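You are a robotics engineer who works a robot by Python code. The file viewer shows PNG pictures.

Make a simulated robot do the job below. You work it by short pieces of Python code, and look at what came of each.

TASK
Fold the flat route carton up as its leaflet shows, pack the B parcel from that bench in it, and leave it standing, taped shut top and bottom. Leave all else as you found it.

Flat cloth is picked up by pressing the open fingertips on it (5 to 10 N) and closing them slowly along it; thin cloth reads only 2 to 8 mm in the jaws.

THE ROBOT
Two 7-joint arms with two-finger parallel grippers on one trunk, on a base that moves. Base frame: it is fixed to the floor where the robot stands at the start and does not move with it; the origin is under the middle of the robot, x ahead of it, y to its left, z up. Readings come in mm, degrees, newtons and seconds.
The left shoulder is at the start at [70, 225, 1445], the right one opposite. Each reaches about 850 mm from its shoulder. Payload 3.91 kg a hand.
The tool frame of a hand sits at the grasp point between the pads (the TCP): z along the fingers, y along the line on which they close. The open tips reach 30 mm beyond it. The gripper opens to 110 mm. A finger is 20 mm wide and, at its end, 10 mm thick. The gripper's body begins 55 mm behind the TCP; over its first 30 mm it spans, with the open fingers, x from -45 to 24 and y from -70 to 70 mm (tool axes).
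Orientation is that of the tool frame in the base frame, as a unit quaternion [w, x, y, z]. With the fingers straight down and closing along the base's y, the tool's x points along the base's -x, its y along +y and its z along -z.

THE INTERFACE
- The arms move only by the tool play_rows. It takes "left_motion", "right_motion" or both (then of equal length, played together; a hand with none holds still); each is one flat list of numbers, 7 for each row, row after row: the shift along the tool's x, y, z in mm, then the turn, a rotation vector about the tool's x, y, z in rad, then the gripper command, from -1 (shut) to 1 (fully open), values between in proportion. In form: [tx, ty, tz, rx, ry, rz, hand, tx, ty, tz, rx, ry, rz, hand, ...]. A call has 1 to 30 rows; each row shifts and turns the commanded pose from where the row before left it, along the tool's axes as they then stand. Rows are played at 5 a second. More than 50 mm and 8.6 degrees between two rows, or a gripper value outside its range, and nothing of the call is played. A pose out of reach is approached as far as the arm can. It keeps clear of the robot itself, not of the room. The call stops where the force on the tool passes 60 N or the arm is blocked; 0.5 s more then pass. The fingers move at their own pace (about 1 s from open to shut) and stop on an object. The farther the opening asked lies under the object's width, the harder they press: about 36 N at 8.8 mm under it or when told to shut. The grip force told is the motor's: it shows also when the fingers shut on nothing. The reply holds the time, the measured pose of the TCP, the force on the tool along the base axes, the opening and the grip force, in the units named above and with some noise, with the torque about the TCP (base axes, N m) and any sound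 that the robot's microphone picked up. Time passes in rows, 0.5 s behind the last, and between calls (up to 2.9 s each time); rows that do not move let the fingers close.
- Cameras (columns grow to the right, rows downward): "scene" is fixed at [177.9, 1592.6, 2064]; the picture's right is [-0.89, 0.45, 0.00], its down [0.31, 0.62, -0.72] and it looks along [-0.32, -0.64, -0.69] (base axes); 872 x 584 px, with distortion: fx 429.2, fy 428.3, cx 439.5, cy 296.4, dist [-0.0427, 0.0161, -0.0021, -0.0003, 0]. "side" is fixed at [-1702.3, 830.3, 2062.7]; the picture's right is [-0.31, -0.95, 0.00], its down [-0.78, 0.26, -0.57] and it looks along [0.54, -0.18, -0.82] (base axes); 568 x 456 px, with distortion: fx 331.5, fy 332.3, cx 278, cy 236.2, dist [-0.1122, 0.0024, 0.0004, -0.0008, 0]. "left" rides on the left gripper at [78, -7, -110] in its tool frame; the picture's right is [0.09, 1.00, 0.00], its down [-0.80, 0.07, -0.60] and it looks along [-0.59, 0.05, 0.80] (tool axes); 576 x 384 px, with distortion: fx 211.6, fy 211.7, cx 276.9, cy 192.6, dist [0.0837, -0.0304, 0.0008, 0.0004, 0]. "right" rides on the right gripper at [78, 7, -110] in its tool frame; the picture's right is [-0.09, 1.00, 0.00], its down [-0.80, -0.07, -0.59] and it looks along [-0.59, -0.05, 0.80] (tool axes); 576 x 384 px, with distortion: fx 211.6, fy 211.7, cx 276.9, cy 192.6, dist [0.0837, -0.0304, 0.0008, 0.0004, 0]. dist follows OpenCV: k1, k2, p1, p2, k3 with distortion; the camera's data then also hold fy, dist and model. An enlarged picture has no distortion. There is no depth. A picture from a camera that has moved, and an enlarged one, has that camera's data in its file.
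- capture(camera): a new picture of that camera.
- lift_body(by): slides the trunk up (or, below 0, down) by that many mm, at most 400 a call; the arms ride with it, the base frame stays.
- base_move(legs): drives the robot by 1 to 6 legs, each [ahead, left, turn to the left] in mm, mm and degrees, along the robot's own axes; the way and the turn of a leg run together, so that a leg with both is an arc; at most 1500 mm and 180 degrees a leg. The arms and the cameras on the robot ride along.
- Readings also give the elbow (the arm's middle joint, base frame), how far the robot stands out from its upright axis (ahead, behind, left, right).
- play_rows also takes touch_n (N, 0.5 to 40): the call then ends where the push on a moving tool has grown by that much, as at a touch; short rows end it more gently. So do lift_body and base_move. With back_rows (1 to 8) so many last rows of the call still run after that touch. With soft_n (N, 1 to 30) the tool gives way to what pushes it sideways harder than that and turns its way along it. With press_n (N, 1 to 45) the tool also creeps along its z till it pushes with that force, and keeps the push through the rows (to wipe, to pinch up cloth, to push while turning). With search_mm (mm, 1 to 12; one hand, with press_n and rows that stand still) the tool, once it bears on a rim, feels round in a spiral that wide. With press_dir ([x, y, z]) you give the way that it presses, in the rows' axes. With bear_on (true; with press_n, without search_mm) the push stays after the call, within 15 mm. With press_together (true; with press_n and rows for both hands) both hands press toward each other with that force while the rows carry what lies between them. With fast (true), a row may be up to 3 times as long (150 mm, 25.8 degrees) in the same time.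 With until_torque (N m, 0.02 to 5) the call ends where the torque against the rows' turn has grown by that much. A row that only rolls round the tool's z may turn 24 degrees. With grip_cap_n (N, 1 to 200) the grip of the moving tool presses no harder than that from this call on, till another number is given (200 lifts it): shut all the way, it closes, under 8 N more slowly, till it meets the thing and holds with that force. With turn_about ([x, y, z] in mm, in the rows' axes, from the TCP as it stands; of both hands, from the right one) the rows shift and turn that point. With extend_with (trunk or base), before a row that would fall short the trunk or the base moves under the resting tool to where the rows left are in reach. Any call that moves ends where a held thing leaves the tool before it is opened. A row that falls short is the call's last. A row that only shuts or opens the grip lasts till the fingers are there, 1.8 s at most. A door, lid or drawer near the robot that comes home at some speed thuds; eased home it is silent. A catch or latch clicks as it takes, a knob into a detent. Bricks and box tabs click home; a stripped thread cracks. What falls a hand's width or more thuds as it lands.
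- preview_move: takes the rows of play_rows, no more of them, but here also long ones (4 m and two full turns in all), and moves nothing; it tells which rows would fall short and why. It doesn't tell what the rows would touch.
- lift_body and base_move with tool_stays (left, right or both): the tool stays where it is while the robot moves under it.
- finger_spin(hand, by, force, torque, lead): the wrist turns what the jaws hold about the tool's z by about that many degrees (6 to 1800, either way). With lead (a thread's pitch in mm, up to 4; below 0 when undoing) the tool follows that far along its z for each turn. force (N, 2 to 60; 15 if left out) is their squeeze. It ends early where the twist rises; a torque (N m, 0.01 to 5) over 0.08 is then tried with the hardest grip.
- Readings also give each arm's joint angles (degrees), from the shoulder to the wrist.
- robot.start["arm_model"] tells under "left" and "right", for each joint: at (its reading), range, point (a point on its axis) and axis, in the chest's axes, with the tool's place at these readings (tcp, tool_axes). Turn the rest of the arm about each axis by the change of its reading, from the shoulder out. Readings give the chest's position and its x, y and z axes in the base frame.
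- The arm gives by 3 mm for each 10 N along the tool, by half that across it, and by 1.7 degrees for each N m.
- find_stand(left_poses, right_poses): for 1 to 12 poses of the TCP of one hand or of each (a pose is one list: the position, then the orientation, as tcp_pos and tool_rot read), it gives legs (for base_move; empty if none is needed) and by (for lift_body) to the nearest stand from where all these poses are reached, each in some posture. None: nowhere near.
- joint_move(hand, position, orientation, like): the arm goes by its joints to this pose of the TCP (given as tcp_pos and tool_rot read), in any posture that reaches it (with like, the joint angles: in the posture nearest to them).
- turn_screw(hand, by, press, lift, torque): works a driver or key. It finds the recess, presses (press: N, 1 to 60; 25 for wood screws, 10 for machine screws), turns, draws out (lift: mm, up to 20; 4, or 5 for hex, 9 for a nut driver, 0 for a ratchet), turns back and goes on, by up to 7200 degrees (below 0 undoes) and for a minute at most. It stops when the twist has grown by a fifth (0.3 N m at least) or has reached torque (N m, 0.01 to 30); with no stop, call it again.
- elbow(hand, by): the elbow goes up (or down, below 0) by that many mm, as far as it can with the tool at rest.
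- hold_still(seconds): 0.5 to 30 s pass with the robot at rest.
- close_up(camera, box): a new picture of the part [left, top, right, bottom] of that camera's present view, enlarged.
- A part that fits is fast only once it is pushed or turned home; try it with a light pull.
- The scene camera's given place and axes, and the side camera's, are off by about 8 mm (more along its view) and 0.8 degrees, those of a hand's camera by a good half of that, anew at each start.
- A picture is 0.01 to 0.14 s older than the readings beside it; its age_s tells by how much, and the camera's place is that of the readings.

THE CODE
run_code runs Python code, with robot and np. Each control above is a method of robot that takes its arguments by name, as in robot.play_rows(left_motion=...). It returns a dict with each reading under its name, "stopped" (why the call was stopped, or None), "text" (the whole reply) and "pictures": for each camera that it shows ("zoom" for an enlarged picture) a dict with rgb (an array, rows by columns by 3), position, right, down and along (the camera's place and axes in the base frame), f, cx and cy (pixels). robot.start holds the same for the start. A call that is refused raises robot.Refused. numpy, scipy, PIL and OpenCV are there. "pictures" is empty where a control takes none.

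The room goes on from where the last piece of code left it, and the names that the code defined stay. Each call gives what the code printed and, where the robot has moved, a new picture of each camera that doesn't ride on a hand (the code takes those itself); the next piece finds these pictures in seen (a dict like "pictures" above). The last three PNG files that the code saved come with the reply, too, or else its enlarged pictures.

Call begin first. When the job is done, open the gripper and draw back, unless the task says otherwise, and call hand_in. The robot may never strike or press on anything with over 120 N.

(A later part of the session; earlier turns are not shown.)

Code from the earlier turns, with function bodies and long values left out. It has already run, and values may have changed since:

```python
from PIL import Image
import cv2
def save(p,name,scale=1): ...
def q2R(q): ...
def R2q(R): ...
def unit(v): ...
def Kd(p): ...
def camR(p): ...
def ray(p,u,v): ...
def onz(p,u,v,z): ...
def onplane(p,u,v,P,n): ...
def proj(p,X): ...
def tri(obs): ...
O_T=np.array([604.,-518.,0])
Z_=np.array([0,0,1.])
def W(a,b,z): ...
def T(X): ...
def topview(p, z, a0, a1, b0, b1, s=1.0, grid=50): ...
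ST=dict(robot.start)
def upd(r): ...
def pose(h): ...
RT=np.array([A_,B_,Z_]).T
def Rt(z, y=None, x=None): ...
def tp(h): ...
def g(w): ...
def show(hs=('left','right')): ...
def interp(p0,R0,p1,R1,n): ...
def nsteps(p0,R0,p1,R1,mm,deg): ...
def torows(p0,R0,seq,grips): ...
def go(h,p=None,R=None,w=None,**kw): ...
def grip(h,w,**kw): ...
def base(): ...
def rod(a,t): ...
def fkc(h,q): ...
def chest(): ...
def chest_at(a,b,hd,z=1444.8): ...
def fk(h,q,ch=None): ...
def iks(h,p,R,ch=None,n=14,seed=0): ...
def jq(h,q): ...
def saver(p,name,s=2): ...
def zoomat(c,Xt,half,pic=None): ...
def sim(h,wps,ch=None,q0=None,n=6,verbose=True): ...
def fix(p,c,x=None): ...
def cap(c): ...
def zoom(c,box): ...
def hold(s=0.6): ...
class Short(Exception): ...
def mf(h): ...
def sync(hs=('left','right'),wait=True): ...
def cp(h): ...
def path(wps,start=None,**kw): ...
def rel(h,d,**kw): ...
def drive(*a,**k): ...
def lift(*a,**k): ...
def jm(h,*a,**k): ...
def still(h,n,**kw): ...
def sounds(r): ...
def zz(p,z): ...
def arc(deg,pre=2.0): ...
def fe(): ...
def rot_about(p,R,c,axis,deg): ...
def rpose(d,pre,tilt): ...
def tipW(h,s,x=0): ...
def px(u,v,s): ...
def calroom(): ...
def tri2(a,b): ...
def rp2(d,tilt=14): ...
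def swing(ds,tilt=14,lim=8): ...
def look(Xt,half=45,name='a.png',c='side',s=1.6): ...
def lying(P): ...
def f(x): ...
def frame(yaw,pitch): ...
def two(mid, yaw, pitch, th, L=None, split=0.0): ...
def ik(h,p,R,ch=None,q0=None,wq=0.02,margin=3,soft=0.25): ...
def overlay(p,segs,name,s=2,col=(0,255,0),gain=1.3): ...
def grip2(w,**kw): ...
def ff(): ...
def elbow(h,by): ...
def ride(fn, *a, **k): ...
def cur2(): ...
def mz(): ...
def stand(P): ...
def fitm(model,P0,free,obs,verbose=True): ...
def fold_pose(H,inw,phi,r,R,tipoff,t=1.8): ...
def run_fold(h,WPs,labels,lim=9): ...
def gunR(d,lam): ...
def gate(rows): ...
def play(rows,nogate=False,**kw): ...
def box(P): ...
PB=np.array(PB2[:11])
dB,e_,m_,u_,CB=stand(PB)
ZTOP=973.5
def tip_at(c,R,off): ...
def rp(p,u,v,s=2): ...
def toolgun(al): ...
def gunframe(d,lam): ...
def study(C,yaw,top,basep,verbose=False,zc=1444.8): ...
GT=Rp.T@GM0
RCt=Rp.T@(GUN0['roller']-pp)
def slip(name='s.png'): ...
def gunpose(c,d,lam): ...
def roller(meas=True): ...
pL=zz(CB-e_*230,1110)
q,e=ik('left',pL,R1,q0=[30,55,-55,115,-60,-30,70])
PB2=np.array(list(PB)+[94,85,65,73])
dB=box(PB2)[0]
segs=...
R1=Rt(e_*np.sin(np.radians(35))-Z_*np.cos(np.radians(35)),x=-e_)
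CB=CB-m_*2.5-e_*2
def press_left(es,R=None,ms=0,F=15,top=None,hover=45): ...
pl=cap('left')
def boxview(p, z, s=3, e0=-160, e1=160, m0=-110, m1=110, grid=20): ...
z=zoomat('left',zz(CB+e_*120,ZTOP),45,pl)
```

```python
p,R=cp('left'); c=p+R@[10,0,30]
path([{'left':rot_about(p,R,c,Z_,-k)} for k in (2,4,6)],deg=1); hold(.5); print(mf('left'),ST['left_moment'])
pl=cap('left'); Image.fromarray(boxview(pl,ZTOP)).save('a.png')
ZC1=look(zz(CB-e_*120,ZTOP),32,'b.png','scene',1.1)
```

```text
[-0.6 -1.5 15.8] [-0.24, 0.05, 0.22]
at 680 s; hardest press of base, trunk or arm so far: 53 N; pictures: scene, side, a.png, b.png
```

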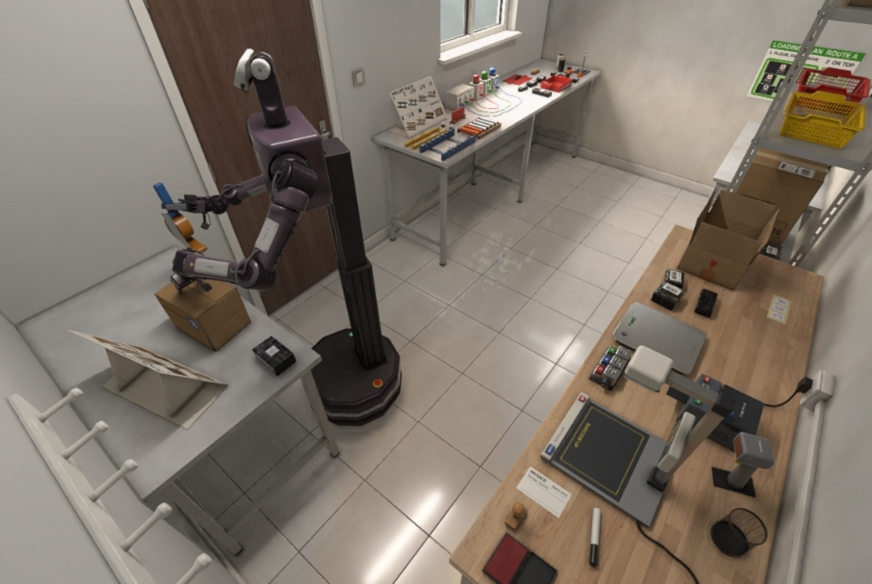

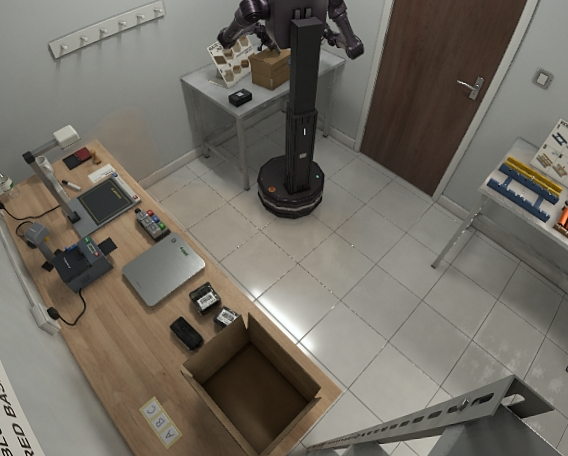

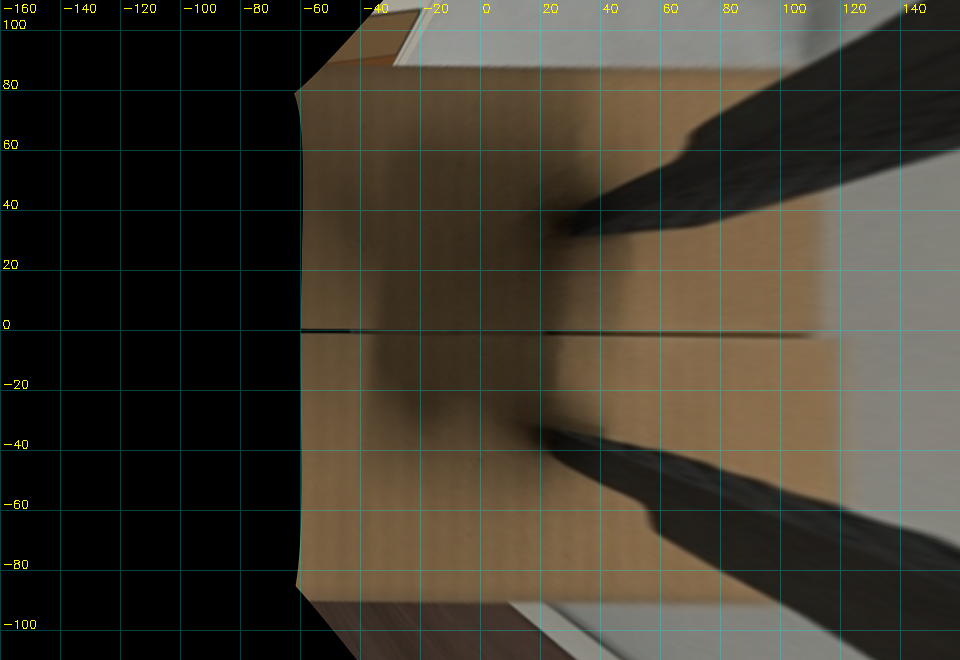

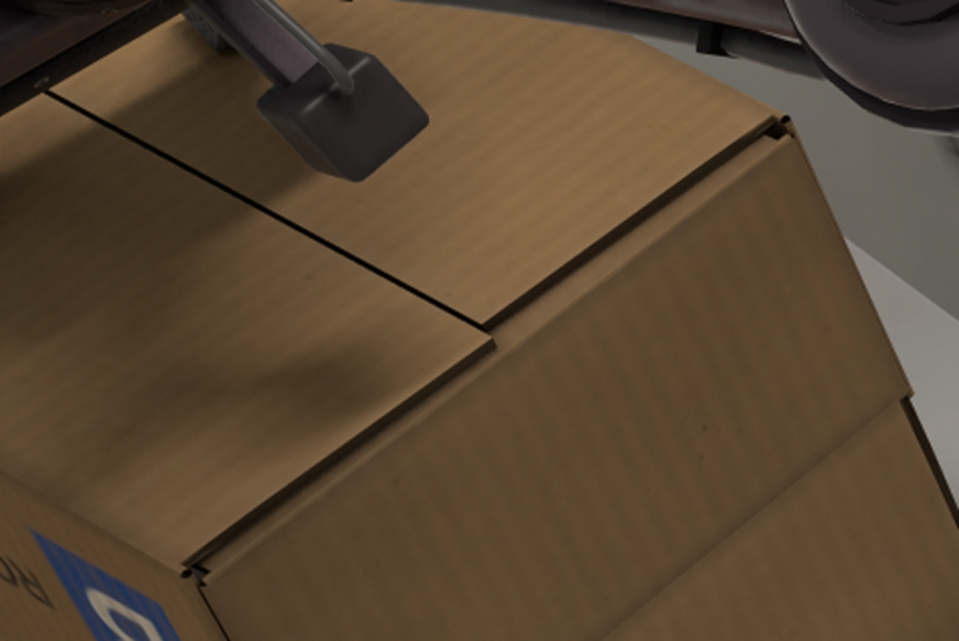

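```python
CB=CB-m_*1.2
rel('left',[0,0,14],mm=4); press_left(25,F=19,hover=8)
D_=-e_
def gp(es,z,lam,ms=0,top=None): return gunpose(zz(CB+e_*es+m_*ms,(top or ZTOP)+z),D_,lam)
def rb():
    v=roller()-zz(CB,ZTOP); return np.array([v@e_,v@m_,v[2]])
W0=[gp(215,25,-15,-100),gp(200,22,-20),gp(150,20,-20)]
sim('right',W0+[gp(160,-52,-25),gp(135,-52,-25),gp(135,0,-20),gp(90,12,-5)])
path([{'right':w} for w in W0],mm=15,deg=4); hold(.6); sync('right',False); print(rb(),mf('right')); show('right')
pl=cap('left')
c=roller(); Gm=tp('right')[1]@GT
def circ(c,Gm,w,r=12.5,n=16): 
    P=[c+Gm@np.array([r*np.cos(t),r*np.sin(t),w]) for t in np.linspace(0,2*np.pi,n+1)]; return list(zip(P[:-1],P[1:]))
z=zoomat('left',c,60,pl)
overlay(z,circ(c,Gm,25.5)+circ(c,Gm,-25.5)+[(zz(CB,ZTOP),zz(CB+e_*120,ZTOP))],'a.png',1.6,gain=1.1)
```

```text
left tip [179.8 625.8 973. ] F [-0.5  4.6 18.8] M [-0.04, 0.1, 0.01]
right [ 114.8  344.5 1180.7] q [-8, 27, 11, 86, -19, 43, 42] err 0.0 el [-356.  526. 1175.] wr [ -59.  341. 1103.]
right [ 213.9  357.9 1170. ] q [9, 21, 1, 72, -18, 39, 40] err 0.0 el [-271.  523. 1168.] wr [  40.  361. 1094.]
right [ 206.9  407.4 1168. ] q [3, 17, 0, 80, -15, 35, 38] err 0.0 el [-291.  551. 1157.] wr [  33.  411. 1092.]
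right [ 210.4  382.8 1087. ] q [10, 17, -2, 59, -16, 48, 38] err 0.0 el [-255.  541. 1162.] wr [  35.  392. 1014.]
right [ 206.9  407.6 1087. ] q [7, 15, -2, 64, -15, 46, 37] err 0.0 el [-267.  555. 1156.] wr [  32.  417. 1014.]
right [ 204.8  422.3 1148. ] q [2, 16, -1, 79, -15, 38, 36] err 0.0 el [-292.  559. 1154.] wr [  30.  425. 1072.]
right [ 191.6  514.8 1178.7] q [-6, 17, -9, 93, -10, 34, 21] err 0.0 el [-327.  572. 1153.] wr [  20.  498. 1099.]
[152.2  -1.9  18.4] [ 0.3 -0.1 -4.2]
right p [ 205.3  406.2 1167. ] x [0.38, 0.36, -0.85] y [-0.14, 0.93, 0.33] z [0.92, -0.01, 0.4] F [-0.1 -0.2 -4.3] M [-0.05, 0.07, 0.04] w 21.8 gf 35.8 J [2, 18, 1, 81, -16, 36, 38] el [-294.  552. 1156.]
at 694 s; hardest press of base, trunk or arm so far: 53 N; pictures: scene, side, a.png
```

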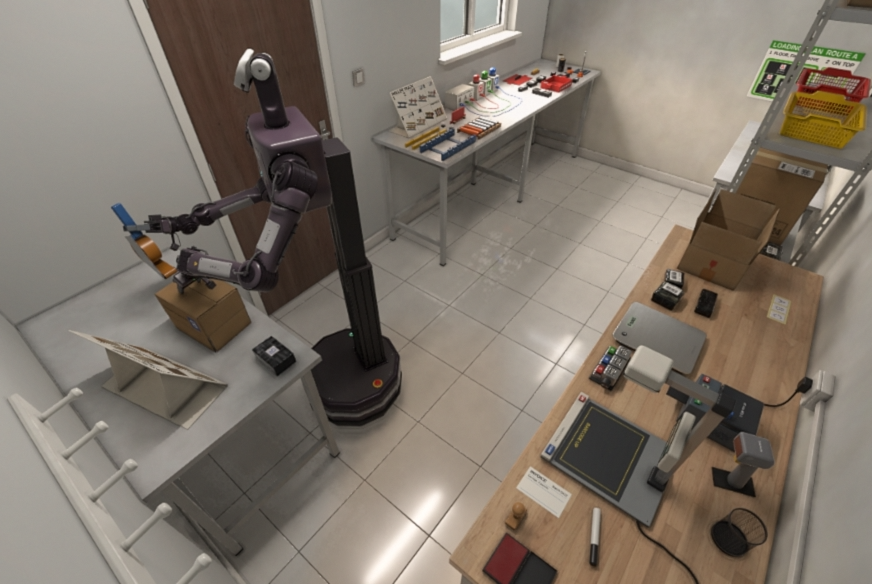

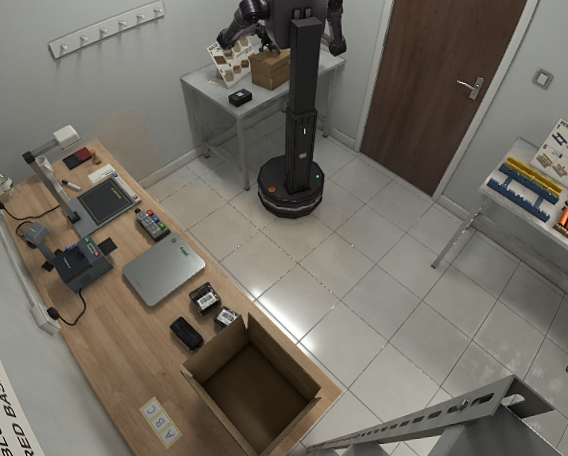

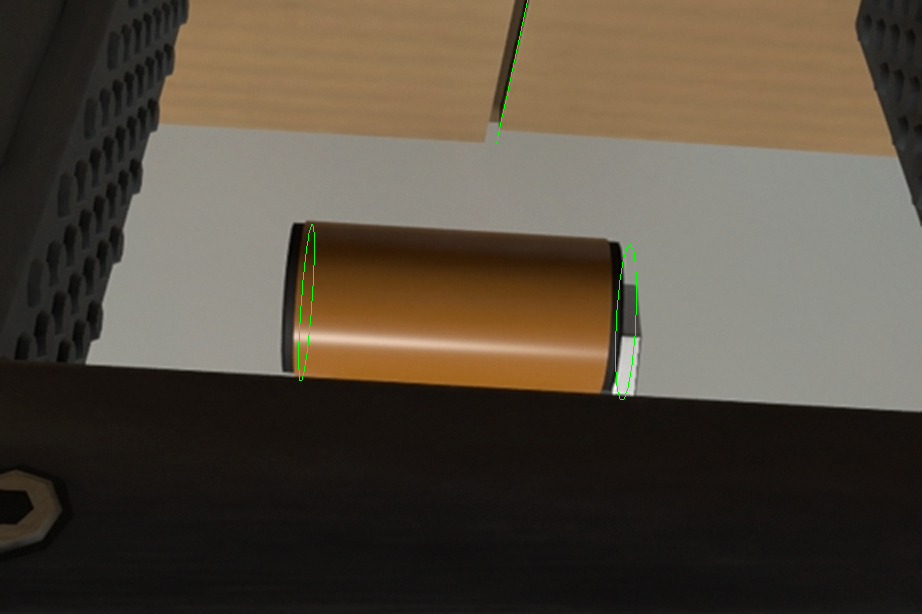

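```python
MS=1.2
path([{'right':gp(152,-52,-25,MS)}],mm=12,deg=3); hold(1.0); F0=mf('right').copy(); print(rb(),F0,mf('left'))
def fb():
    f=mf('right')-F0; l=mf('left'); return 'roller %s  F(e,m,z) %.1f %.1f %.1f  left %.1f %.1f %.1f w %.1f'%(rb(),f@e_,f@m_,f[2],l@e_,l@m_,l[2],ST['right_grip_width'])
ES=152
for k in range(16):
    ES-=4 if ES>143 else 2; go('right',*gp(ES,-52,-25,MS),mm=2); hold(.5); print(ES,fb())
    if (mf('right')-F0)@e_>4: break
ZC1=look(roller(),40,'b.png','scene',1.1)
```

```text
[149.7  -0.  -49.6] [ 0.2 -0.  -4. ] [-0.5  4.1 18. ]
148 roller [147.3   0.8 -50.3]  F(e,m,z) 0.1 -0.3 0.4  left -4.0 -0.4 18.4 w 21.8
144 roller [142.6   0.4 -50.3]  F(e,m,z) 0.3 0.0 0.1  left -3.9 0.1 18.4 w 21.8
140 roller [141.4   1.8 -52.2]  F(e,m,z) 2.4 -0.2 -0.0  left -4.8 0.3 18.3 w 21.8
138 roller [142.    1.7 -51.7]  F(e,m,z) 3.0 -0.0 0.1  left -4.9 0.5 18.5 w 21.8
  >> heard: rip
136 roller [140.9   2.1 -52.2]  F(e,m,z) 4.8 -0.2 0.2  left -5.2 0.3 18.6 w 21.8
at 702 s; hardest press of base, trunk or arm so far: 53 N; pictures: scene, side, b.png
```

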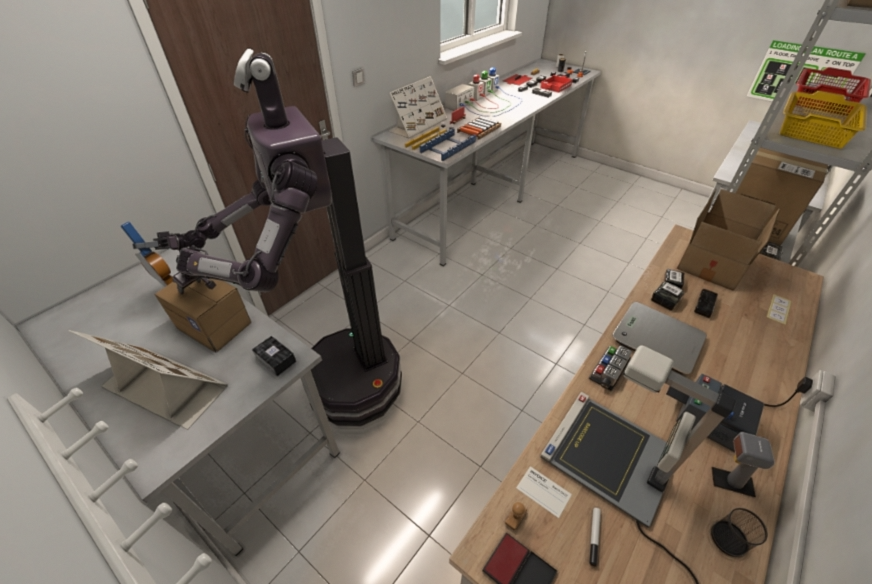

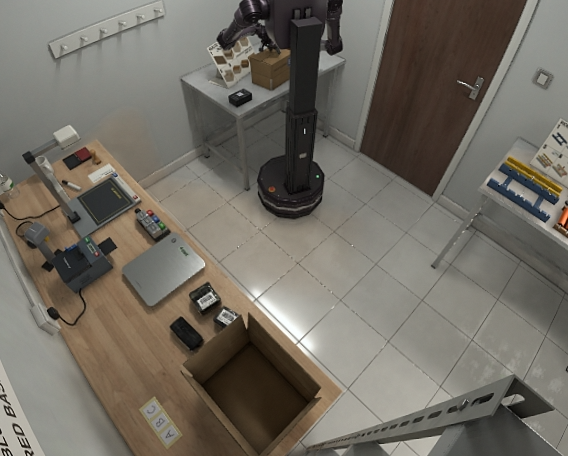

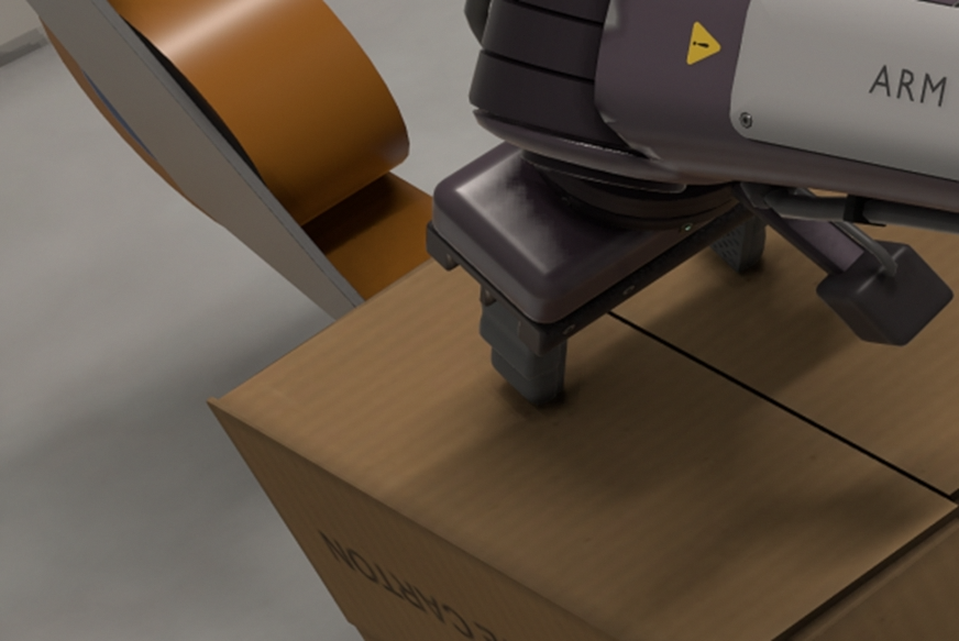

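```python
def step(es,z,lam,mm=3,deg=2,ms=None):
    go('right',*gp(es,z,lam,MS if ms is None else ms),mm=mm,deg=deg); hold(.5); print((es,z,lam),fb())
    f=mf('right')-F0
    if np.linalg.norm(f)>22: raise Short('force')
    return np.array([f@e_,f@m_,f[2]])
for z in (-47,-41,-33,-24,-15,-6): step(136,z,-25)
slip('s.png')
```

```text
(136, -47, -25) roller [140.5   2.3 -48. ]  F(e,m,z) 4.5 0.5 0.1  left -5.2 0.0 19.0 w 21.8
(136, -41, -25) roller [141.    1.7 -41.9]  F(e,m,z) 4.5 0.1 -0.4  left -5.3 -0.5 18.5 w 21.8
  >> heard: rip
(136, -33, -25) roller [141.7   1.3 -35.2]  F(e,m,z) 4.5 -0.2 -0.8  left -4.7 0.1 18.5 w 21.8
(136, -24, -25) roller [140.    1.  -24.6]  F(e,m,z) 4.7 -0.1 -0.5  left -5.1 -0.6 18.9 w 21.8
  >> heard: rip
(136, -15, -25) roller [140.6  -0.5 -15.8]  F(e,m,z) 4.4 0.4 -0.6  left -4.9 0.3 18.8 w 21.8
(136, -6, -25) roller [139.5   0.8  -7.7]  F(e,m,z) 5.2 0.1 -0.6  left -5.3 0.9 18.6 w 21.8
at 710 s; hardest press of base, trunk or arm so far: 53 N; pictures: scene, side, s.png
```

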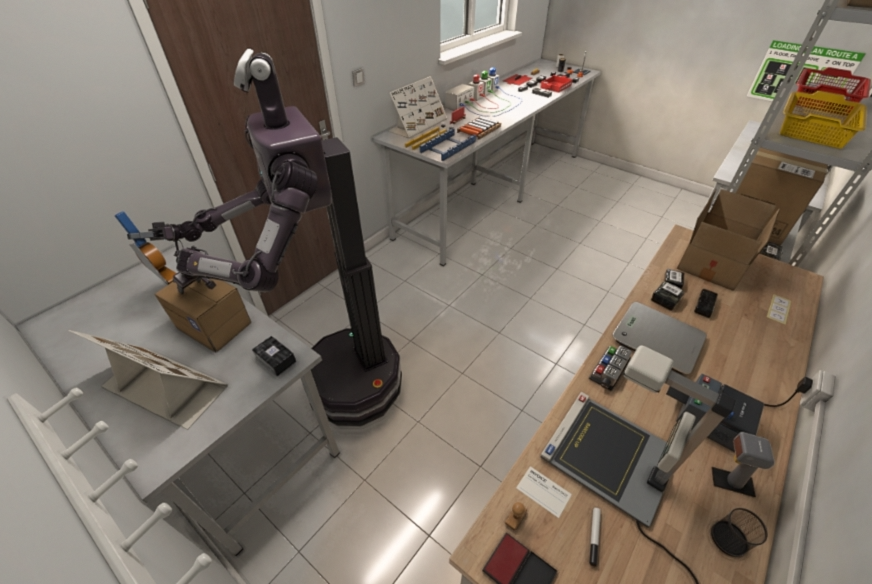

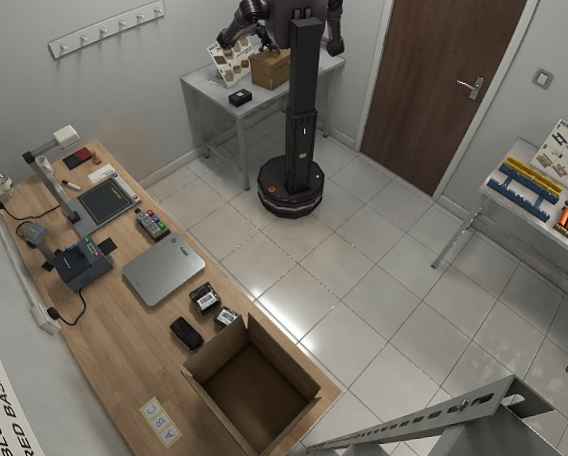

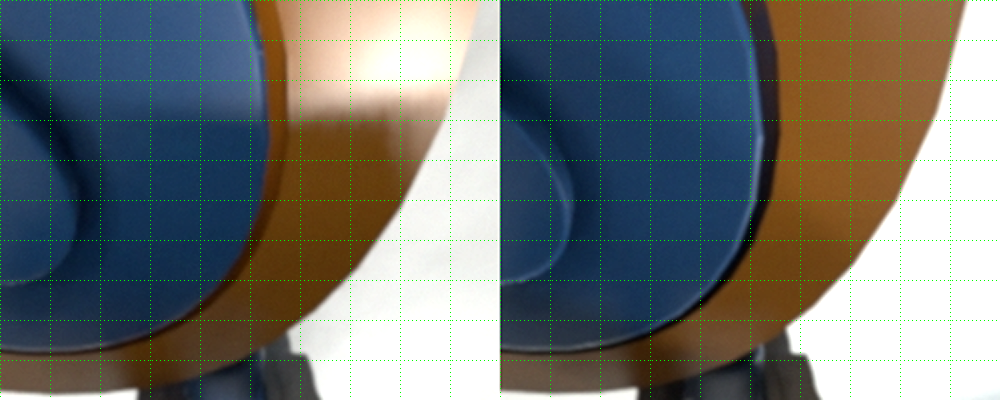

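```python
for es,z,l in ((135.5,-1,-24),(134,3,-23),(131.5,6.5,-22),(128,9,-20),(124,10,-18),(118,10,-16),(110,10,-14),(100,10,-12)): f=step(es,z,l,mm=2)
pl=cap('left'); z=zoomat('left',roller(),90,pl); saver(z,'a.png',1.6)
ZC1=look(roller(),40,'b.png','scene',1.1)
```

```text
(135.5, -1, -24) roller [139.5   2.7  -1.3]  F(e,m,z) 5.5 -0.2 1.7  left -5.1 0.4 19.3 w 21.8
  >> heard: rip
(134, 3, -23) roller [135.1   1.4   3.6]  F(e,m,z) 2.9 0.3 2.3  left -4.5 0.2 18.1 w 21.8
(131.5, 6.5, -22) roller [133.7   2.    7.4]  F(e,m,z) 5.2 -0.6 3.5  left -4.6 0.4 18.8 w 21.8
(128, 9, -20) roller [125.    4.4  11.1]  F(e,m,z) -0.3 -0.2 1.5  left -3.8 0.0 17.7 w 21.8
(124, 10, -18) roller [121.2   0.5  11.8]  F(e,m,z) 0.1 -0.1 2.1  left -3.4 -0.3 17.7 w 21.8
(118, 10, -16) roller [114.7   2.8  11. ]  F(e,m,z) 0.1 -0.1 2.4  left -3.5 -0.0 18.1 w 21.8
(110, 10, -14) roller [107.7   2.3  11.8]  F(e,m,z) 0.4 0.1 1.0  left -3.4 0.2 18.3 w 21.8
(100, 10, -12) roller [96.3  0.9 12.2]  F(e,m,z) -0.1 0.1 1.4  left -3.2 0.2 18.1 w 21.8
at 726 s; hardest press of base, trunk or arm so far: 53 N; pictures: scene, side, a.png, b.png
```

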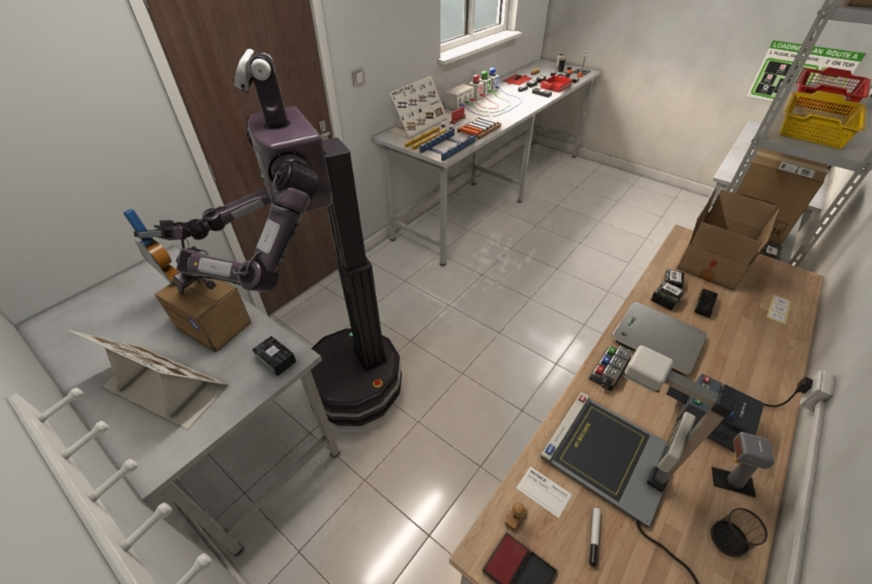

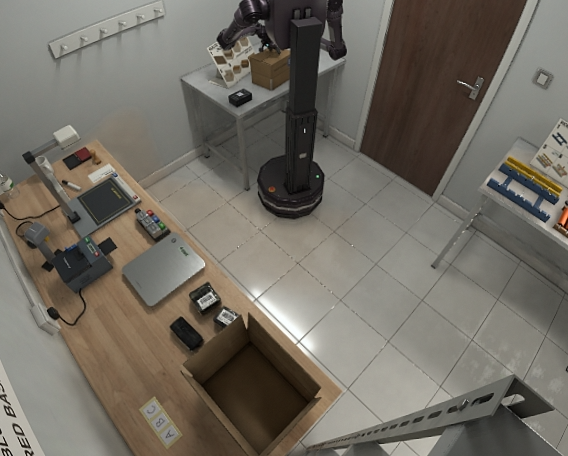

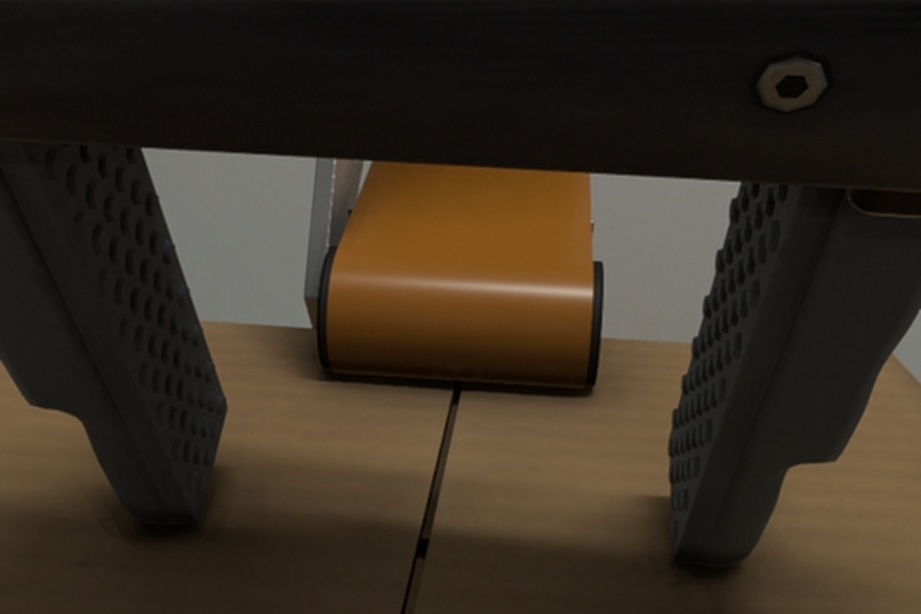

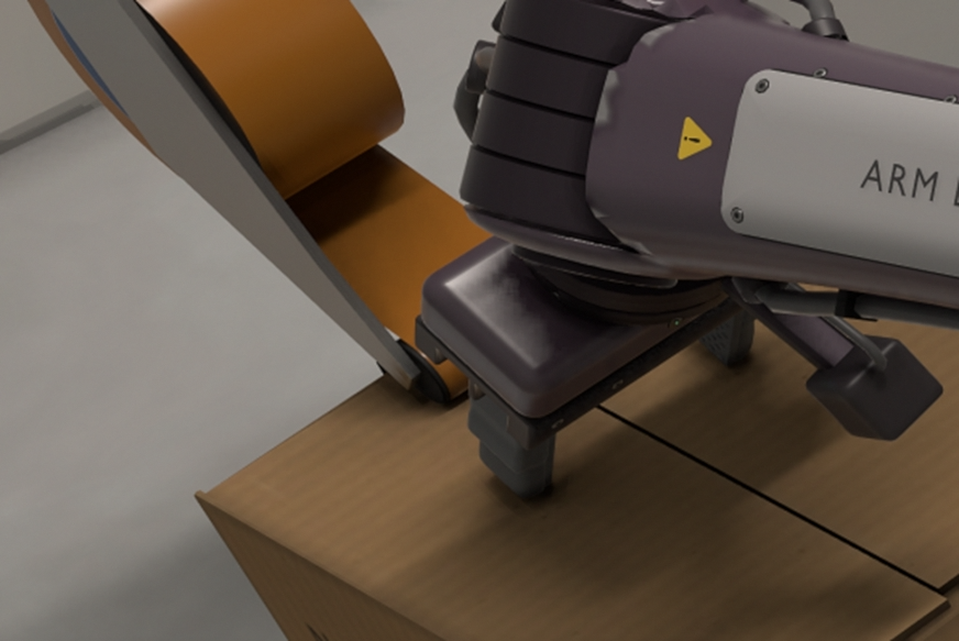

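```python
MS=0.3
for z in (8.5,7,5.5): f=step(100,z,-12,mm=1)
ZP=5.5
for es in (92,84,76): f=step(es,ZP,-12,mm=2)
ZC1=look(roller()+e_*25,30,'b.png','scene',1.1)
ZS1=look(roller()+e_*25,22,'c.png','side',1.5)
```

```text
>> heard: rip
(100, 8.5, -12) roller [94.5  1.  10.8]  F(e,m,z) 0.9 0.1 5.8  left -2.5 0.6 17.8 w 21.8
(100, 7, -12) roller [96.4  2.  11.1]  F(e,m,z) 0.7 -0.6 8.7  left -2.7 -0.0 17.3 w 21.8
(100, 5.5, -12) roller [95.9  1.5 11.3]  F(e,m,z) 1.2 -0.5 9.3  left -2.4 0.9 17.3 w 21.8
  >> heard: rip
(92, 5.5, -12) roller [86.6  0.9 11.5]  F(e,m,z) 1.1 -0.4 10.1  left -2.4 0.5 17.2 w 21.8
(84, 5.5, -12) roller [79.2  2.5 11.5]  F(e,m,z) 1.2 0.0 10.5  left -2.1 1.2 17.3 w 21.8
(76, 5.5, -12) roller [70.   1.  11.6]  F(e,m,z) 0.9 -0.0 9.6  left -2.4 0.8 16.8 w 21.8
at 734 s; hardest press of base, trunk or arm so far: 53 N; pictures: scene, side, b.png, c.png
```

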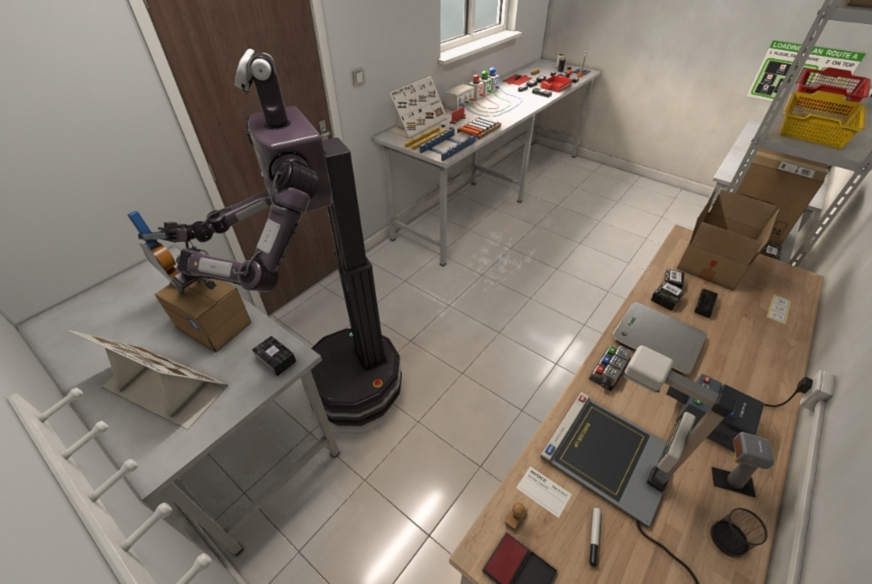

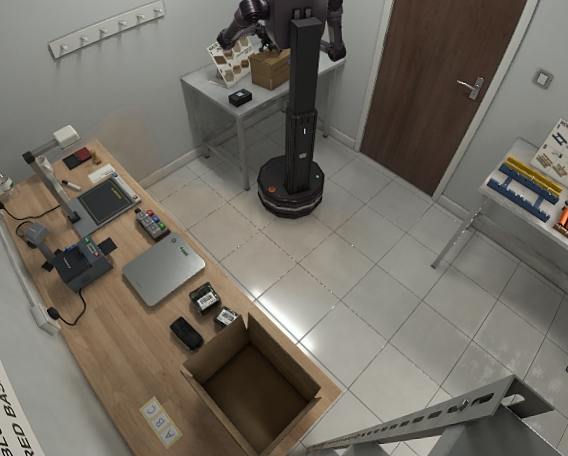

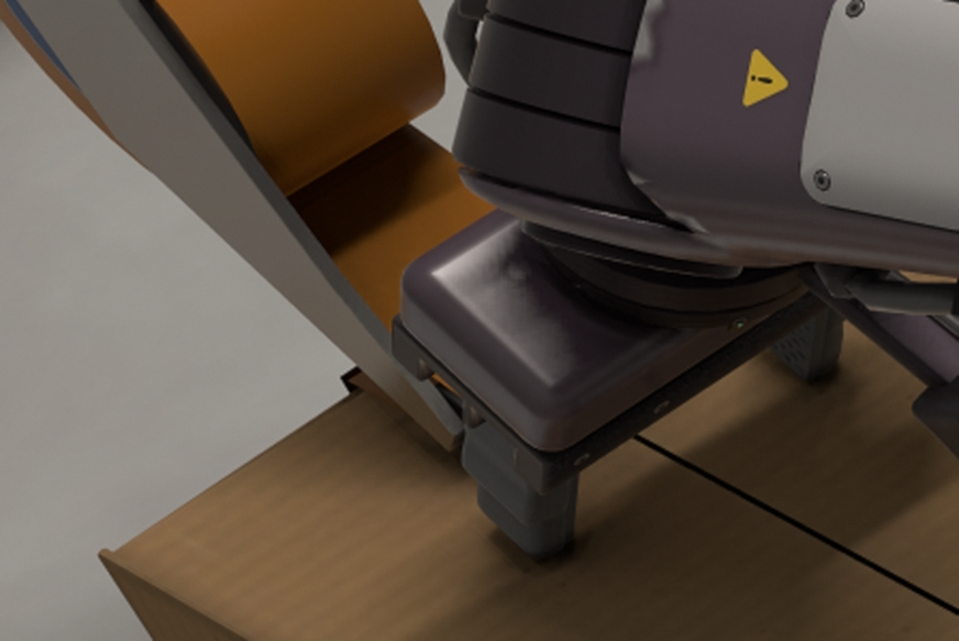

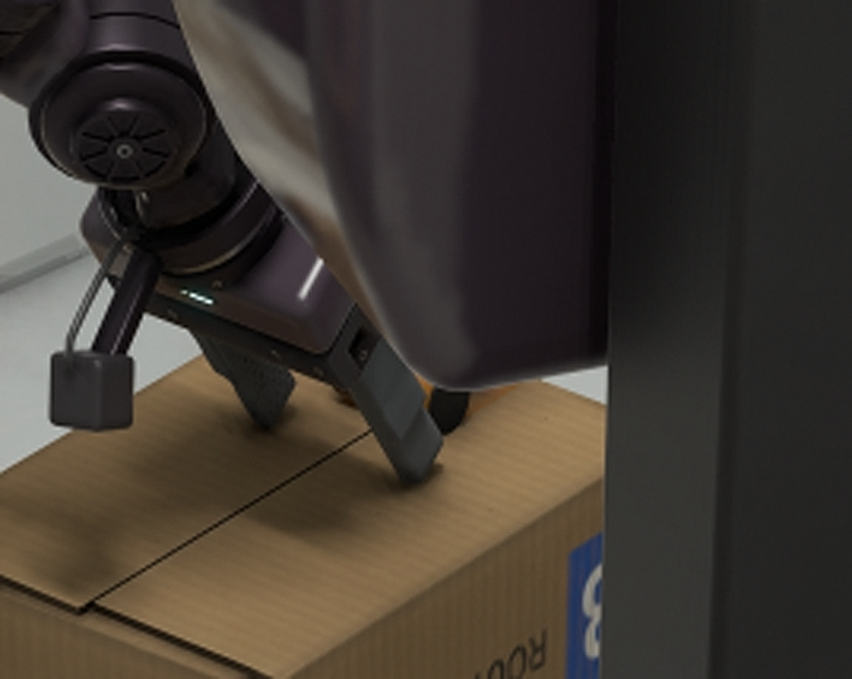

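```python
rel('left',[0,0,9],mm=3); hold(.5); print(fb())
rel('left',[0,0,12]); hold(.5); print(fb())
press_left(-98,F=13,hover=14); print(fb())
ZC1=look(roller()+e_*25,30,'b.png','scene',1.1)
pl=cap('left'); z=zoomat('left',roller(),70,pl); saver(z,'a.png',1.6)
```

```text
roller [71.2  2.3 10.5]  F(e,m,z) 0.5 -0.4 9.7  left 0.8 -0.0 2.2 w 21.8
roller [71.2  2.3 10.5]  F(e,m,z) 0.8 -0.4 10.3  left 0.1 0.2 -0.0 w 21.8
left tip [163.  748.3 974.1] F [-1.4  2.4 13.3] M [-0.05, 0.07, -0.04]
roller [71.   1.6 11.5]  F(e,m,z) 1.1 -0.2 9.4  left -2.5 -1.0 13.3 w 21.8
at 746 s; hardest press of base, trunk or arm so far: 53 N; pictures: scene, side, b.png, a.png
```

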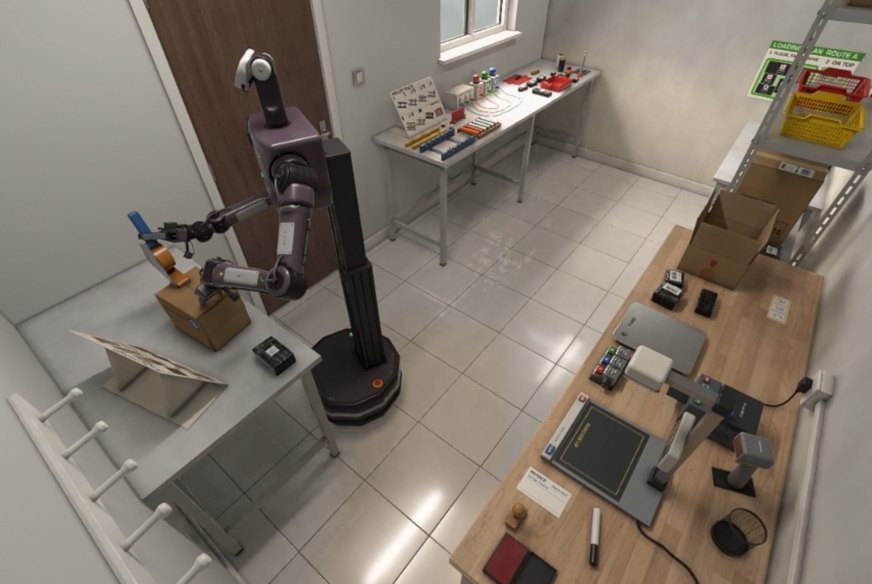

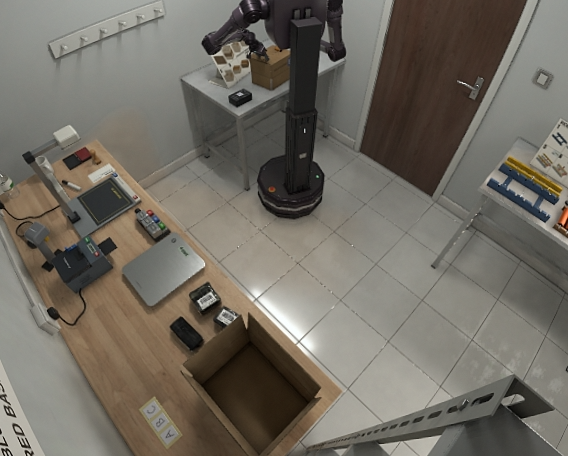

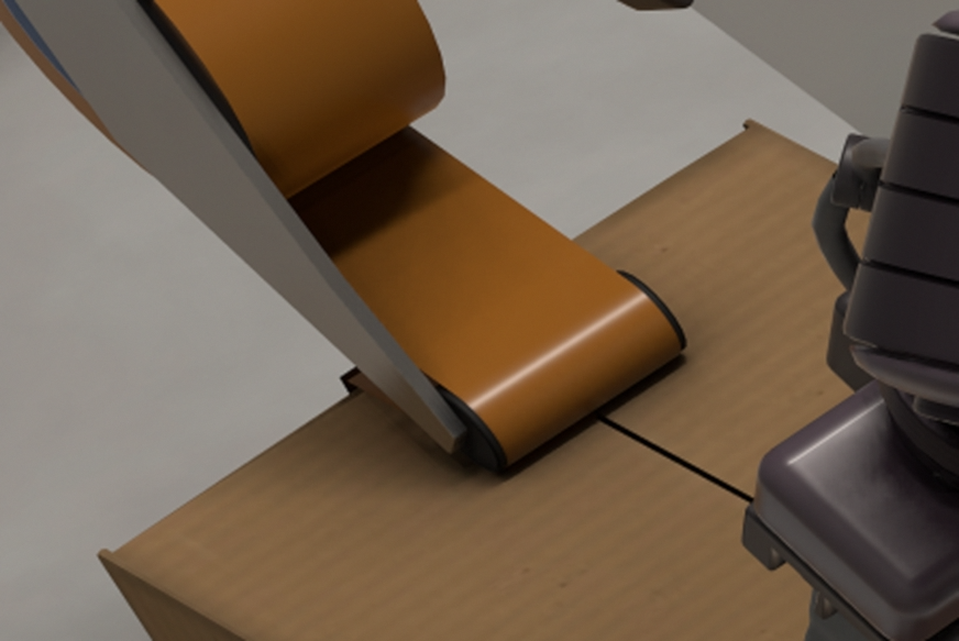

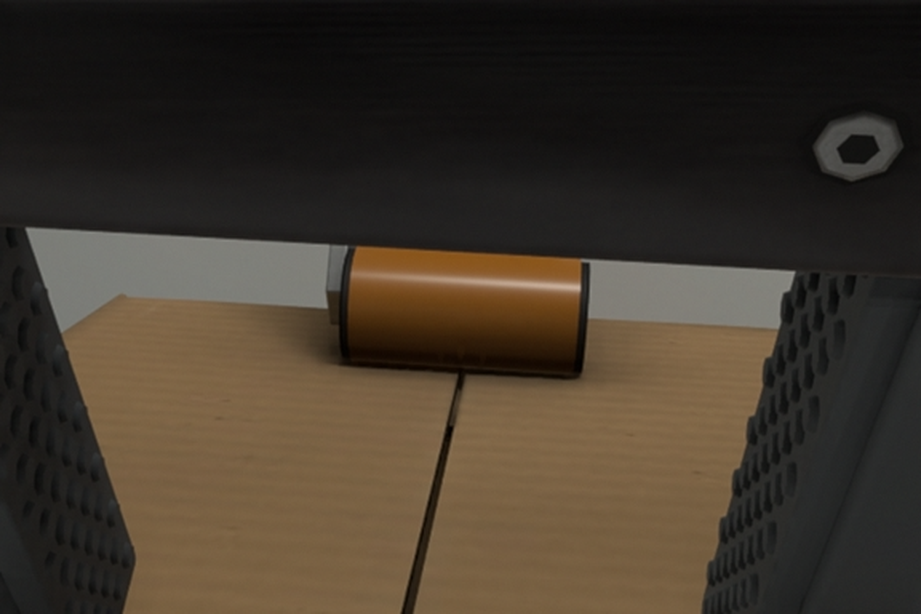

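```python
for es in (62,47,32,17,2,-13,-28,-43):
    f=step(es,ZP,-11,mm=3); ZP+=float(np.clip((f[2]-9.5)/2.2,-1.2,1.2))
ZC1=look(roller()+e_*70,45,'b.png','scene',1.1)
```

```text
>> heard: rip
(62, 5.5, -11) roller [57.   0.2 11.9]  F(e,m,z) 1.3 -0.0 10.8  left -2.5 -0.8 13.1 w 21.8
  >> heard: rip
(47, 6.1, -11) roller [43.1  0.9 12. ]  F(e,m,z) 0.5 0.4 7.5  left -2.9 -0.7 12.6 w 21.8
(32, 5.177272727272728, -11) roller [27.9  2.1 10.8]  F(e,m,z) 1.3 -0.5 10.0  left -2.4 -0.6 12.9 w 21.8
  >> heard: rip
(17, 5.422727272727273, -11) roller [12.   2.2 11.9]  F(e,m,z) 1.3 0.4 8.8  left -2.5 -1.0 12.9 w 21.8
  >> heard: rip
(2, 5.113636363636364, -11) roller [-3.   2.2 10.1]  F(e,m,z) 1.3 -0.1 10.5  left -2.4 -0.3 12.7 w 21.8
  >> heard: rip
(-13, 5.554545454545455, -11) roller [-17.6   2.   12. ]  F(e,m,z) 1.1 -0.7 10.9  left -2.2 -1.1 12.6 w 21.8
(-28, 6.1863636363636365, -11) roller [-33.6   2.4  12.1]  F(e,m,z) 1.0 -0.1 10.0  left -1.6 -1.0 12.2 w 21.8
  >> heard: rip
(-43, 6.431818181818182, -11) roller [-47.6   0.5  10.8]  F(e,m,z) 0.7 -0.2 9.5  left -2.4 -0.6 12.9 w 21.8
at 762 s; hardest press of base, trunk or arm so far: 53 N; pictures: scene, side, b.png
```

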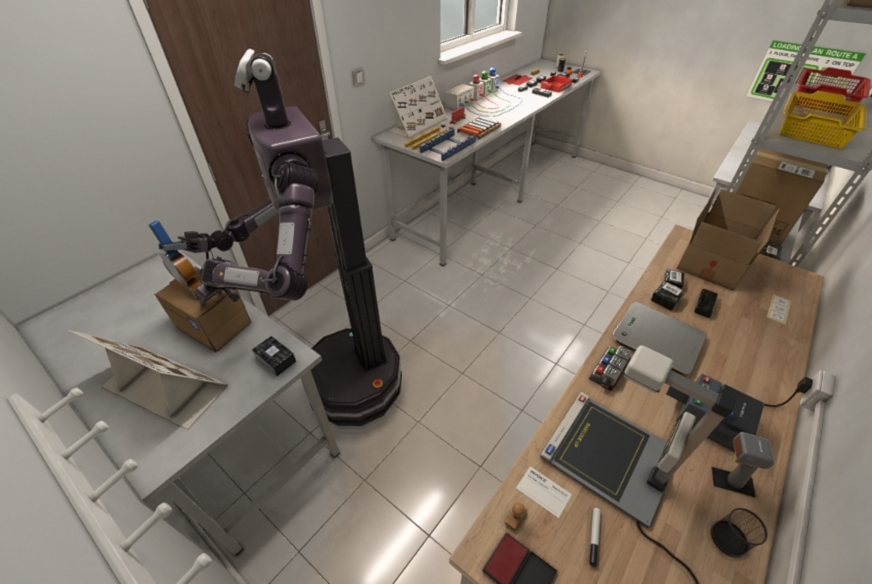

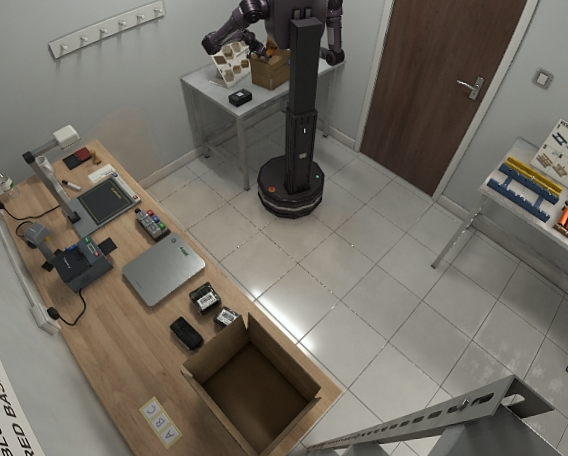

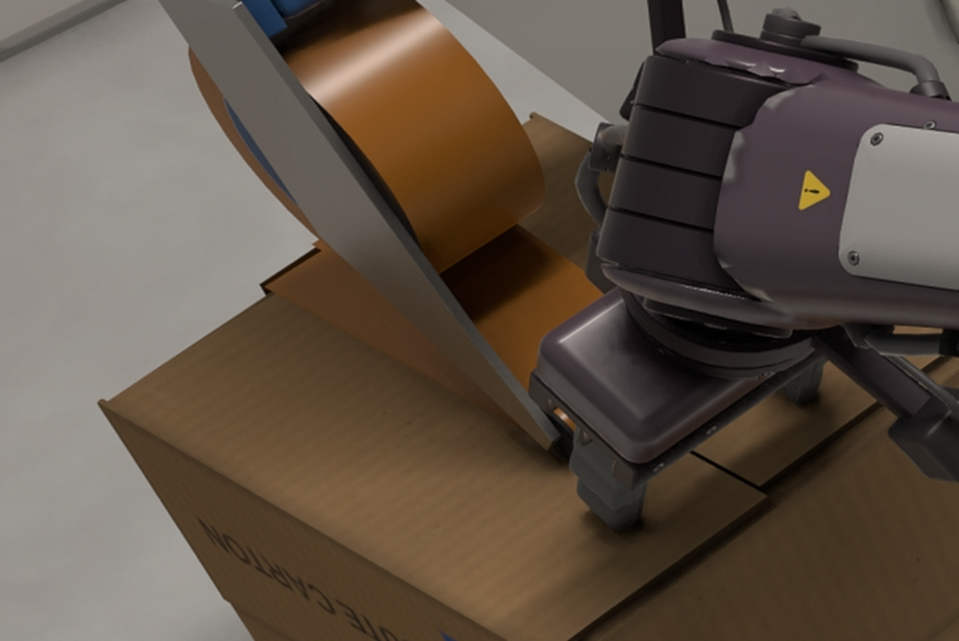

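```python
def segd(p1,q1,p2,q2):
    t=np.linspace(0,1,12)[:,None]; A=p1+(q1-p1)*t; B=p2+(q2-p2)*t
    return np.linalg.norm(A[:,None]-B[None],axis=2).min()
def caps(h,q,ch=None,gun=False):
    p,R,pts=fk(h,q,ch)
    L=[(pts[1],pts[3],58),(pts[3],pts[4],50),(pts[4],pts[5],50),(pts[5],p-R[:,2]*90,45),(p-R[:,2]*78-R[:,1]*45,p-R[:,2]*78+R[:,1]*45,38),(p-R[:,2]*55,p+R[:,2]*25,18),(p+R@[88,0,-115],p+R@[40,0,-130],24)]
    if gun:
        Gm=R@GT; c=p+R@RCt
        L+=[(c+Gm@[-290,29,0],c+Gm@[-160,29,0],19),(c+Gm@[-105,58,0],c+Gm@[-105,58,0],58),(c+Gm@[-160,25,-27],c+Gm@[0,0,-27],10),(c+Gm@[0,0,-20],c+Gm@[0,0,20],13)]
    return L
def clear(Ls,Rs): return min(segd(a,b,c,d)-r1-r2 for a,b,r1 in Ls for c,d,r2 in Rs)
ENDP=[(-43,6,-11),(-80,6,5),(-112,6,22),(-122,6,35),(-130,0,48),(-133,-10,58),(-133,-40,58),(-133,-68,58),(-133,-68,35),(-160,-68,20)]
q=np.array(ST['right_joint angles']); RQ=[]
for w in ENDP:
    q,er=ik('right',*gp(*w),q0=q,wq=0.05); RQ.append(q); print(w,q.round(),round(er,1),fk('right',q)[2][3].round())
RCAP=[caps('right',q,gun=True) for q in RQ]
out=[]
for es in (-85,-40,10):
  for (le,lm) in ((0,0.5),(0.35,0.45),(0.3,0.6),(0.55,0.45),(0.5,0.6)):
    zt=e_*le-m_*lm-Z_*np.sqrt(1-le*le-lm*lm); R2=Rt(zt,x=-Z_)
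    p2=tip_at(zz(CB+e_*es+m_*64,ZTOP),R2,[10,0,30])
    for q0 in ([56,18,-68,54,-72,0,4],[80,30,-100,60,-50,30,20]):
        q,er=ik('left',p2,R2,q0=q0,wq=0.01)
        if er<1: out.append((round(min(clear(caps('left',q),rc) for rc in RCAP)),es,le,lm,q.round().tolist(),fk('left',q)[2][3].round().tolist()))
out.sort(reverse=True)
for o in out[:14]: print(o)
```

```text
(-43, 6, -11) [-15.   7. -16. 100.  -7.  31.  14.] 0.0 [-351.  641. 1146.]
(-80, 6, 5) [-16.   9. -28. 103.  -4.  30.  -6.] 0.0 [-360.  640. 1148.]
(-112, 6, 22) [-14.   9. -40. 102.  -1.  28. -27.] 0.0 [-355.  639. 1147.]
(-122, 6, 35) [-12.   9. -47.  99.   1.  26. -40.] 0.0 [-344.  637. 1144.]
(-130, 0, 48) [ -9.   8. -53.  94.   3.  24. -53.] 0.0 [-329.  639. 1142.]
(-133, -10, 58) [ -7.   6. -57.  88.   5.  24. -62.] 0.0 [-316.  643. 1140.]
(-133, -40, 58) [ -6.   5. -57.  81.   5.  29. -61.] 0.0 [-309.  648. 1140.]
(-133, -68, 58) [ -5.   3. -57.  74.   5.  34. -61.] 0.0 [-300.  654. 1139.]
(-133, -68, 35) [-10.   5. -47.  84.  -0.  37. -42.] 0.0 [-327.  652. 1142.]
(-160, -68, 20) [-13.   3. -42.  85.  -1.  40. -30.] 0.0 [-338.  669. 1144.]
(7, 10, 0.5, 0.6, [70.0, 4.0, -117.0, 28.0, -35.0, 62.0, 30.0], [142.0, 959.0, 1327.0])
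(6, -40, 0.3, 0.6, [77.0, 5.0, -125.0, 37.0, -43.0, 60.0, 18.0], [156.0, 965.0, 1358.0])
(6, -40, 0.3, 0.6, [75.0, 3.0, -122.0, 31.0, -52.0, 60.0, 9.0], [148.0, 954.0, 1349.0])
(6, -85, 0.3, 0.6, [77.0, 15.0, -118.0, 48.0, -51.0, 52.0, 9.0], [170.0, 1013.0, 1363.0])
(6, -85, 0.3, 0.6, [70.0, 11.0, -102.0, 34.0, -72.0, 43.0, -10.0], [157.0, 993.0, 1336.0])
(5, 10, 0.5, 0.6, [69.0, 3.0, -116.0, 27.0, -37.0, 62.0, 28.0], [140.0, 956.0, 1326.0])
(4, -40, 0.5, 0.6, [70.0, 15.0, -108.0, 42.0, -45.0, 53.0, 19.0], [161.0, 1016.0, 1332.0])
(4, -40, 0.5, 0.6, [66.0, 10.0, -96.0, 29.0, -64.0, 49.0, 1.0], [148.0, 989.0, 1317.0])
(3, -85, 0, 0.5, [86.0, 1.0, -142.0, 48.0, -42.0, 59.0, 4.0], [156.0, 943.0, 1405.0])
(3, -85, 0, 0.5, [85.0, 0.0, -140.0, 46.0, -47.0, 58.0, -1.0], [155.0, 942.0, 1398.0])
(2, -85, 0.5, 0.6, [69.0, 25.0, -105.0, 52.0, -48.0, 49.0, 15.0], [166.0, 1065.0, 1334.0])
(2, -85, 0.5, 0.6, [61.0, 20.0, -82.0, 39.0, -72.0, 37.0, -6.0], [151.0, 1043.0, 1303.0])
(-2, 10, 0.3, 0.6, [75.0, -3.0, -144.0, 28.0, -3.0, 70.0, 55.0], [137.0, 931.0, 1346.0])
(-2, 10, 0.3, 0.6, [75.0, -3.0, -144.0, 28.0, -3.0, 70.0, 55.0], [137.0, 931.0, 1346.0])
at 762 s; hardest press of base, trunk or arm so far: 53 N; pictures: none, as the robot has not moved
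```

```python
import inspect
print(show())
```

```text
left p [ 161.8  757.6 1004.3] x [-0.11, 0.81, -0.58] y [0.99, 0.13, 0.0] z [0.08, -0.58, -0.81] F [-1.   2.5 12.4] M [-0.06, 0.07, -0.01] w 64.1 gf 0.0 J [31, 44, -62, 104, -41, -26, 54] el [  77. 1194. 1249.]
right p [ 175.6  628.1 1170.4] x [0.4, 0.24, -0.89] y [-0.14, 0.97, 0.21] z [0.91, 0.04, 0.42] F [-0.1  0.2  4.6] M [0.46, 0.1, 0.01] w 21.8 gf 35.9 J [-16, 6, -17, 101, -7, 30, 14] el [-354.  644. 1147.]
None
at 762 s; hardest press of base, trunk or arm so far: 53 N; pictures: none, as the robot has not moved
```

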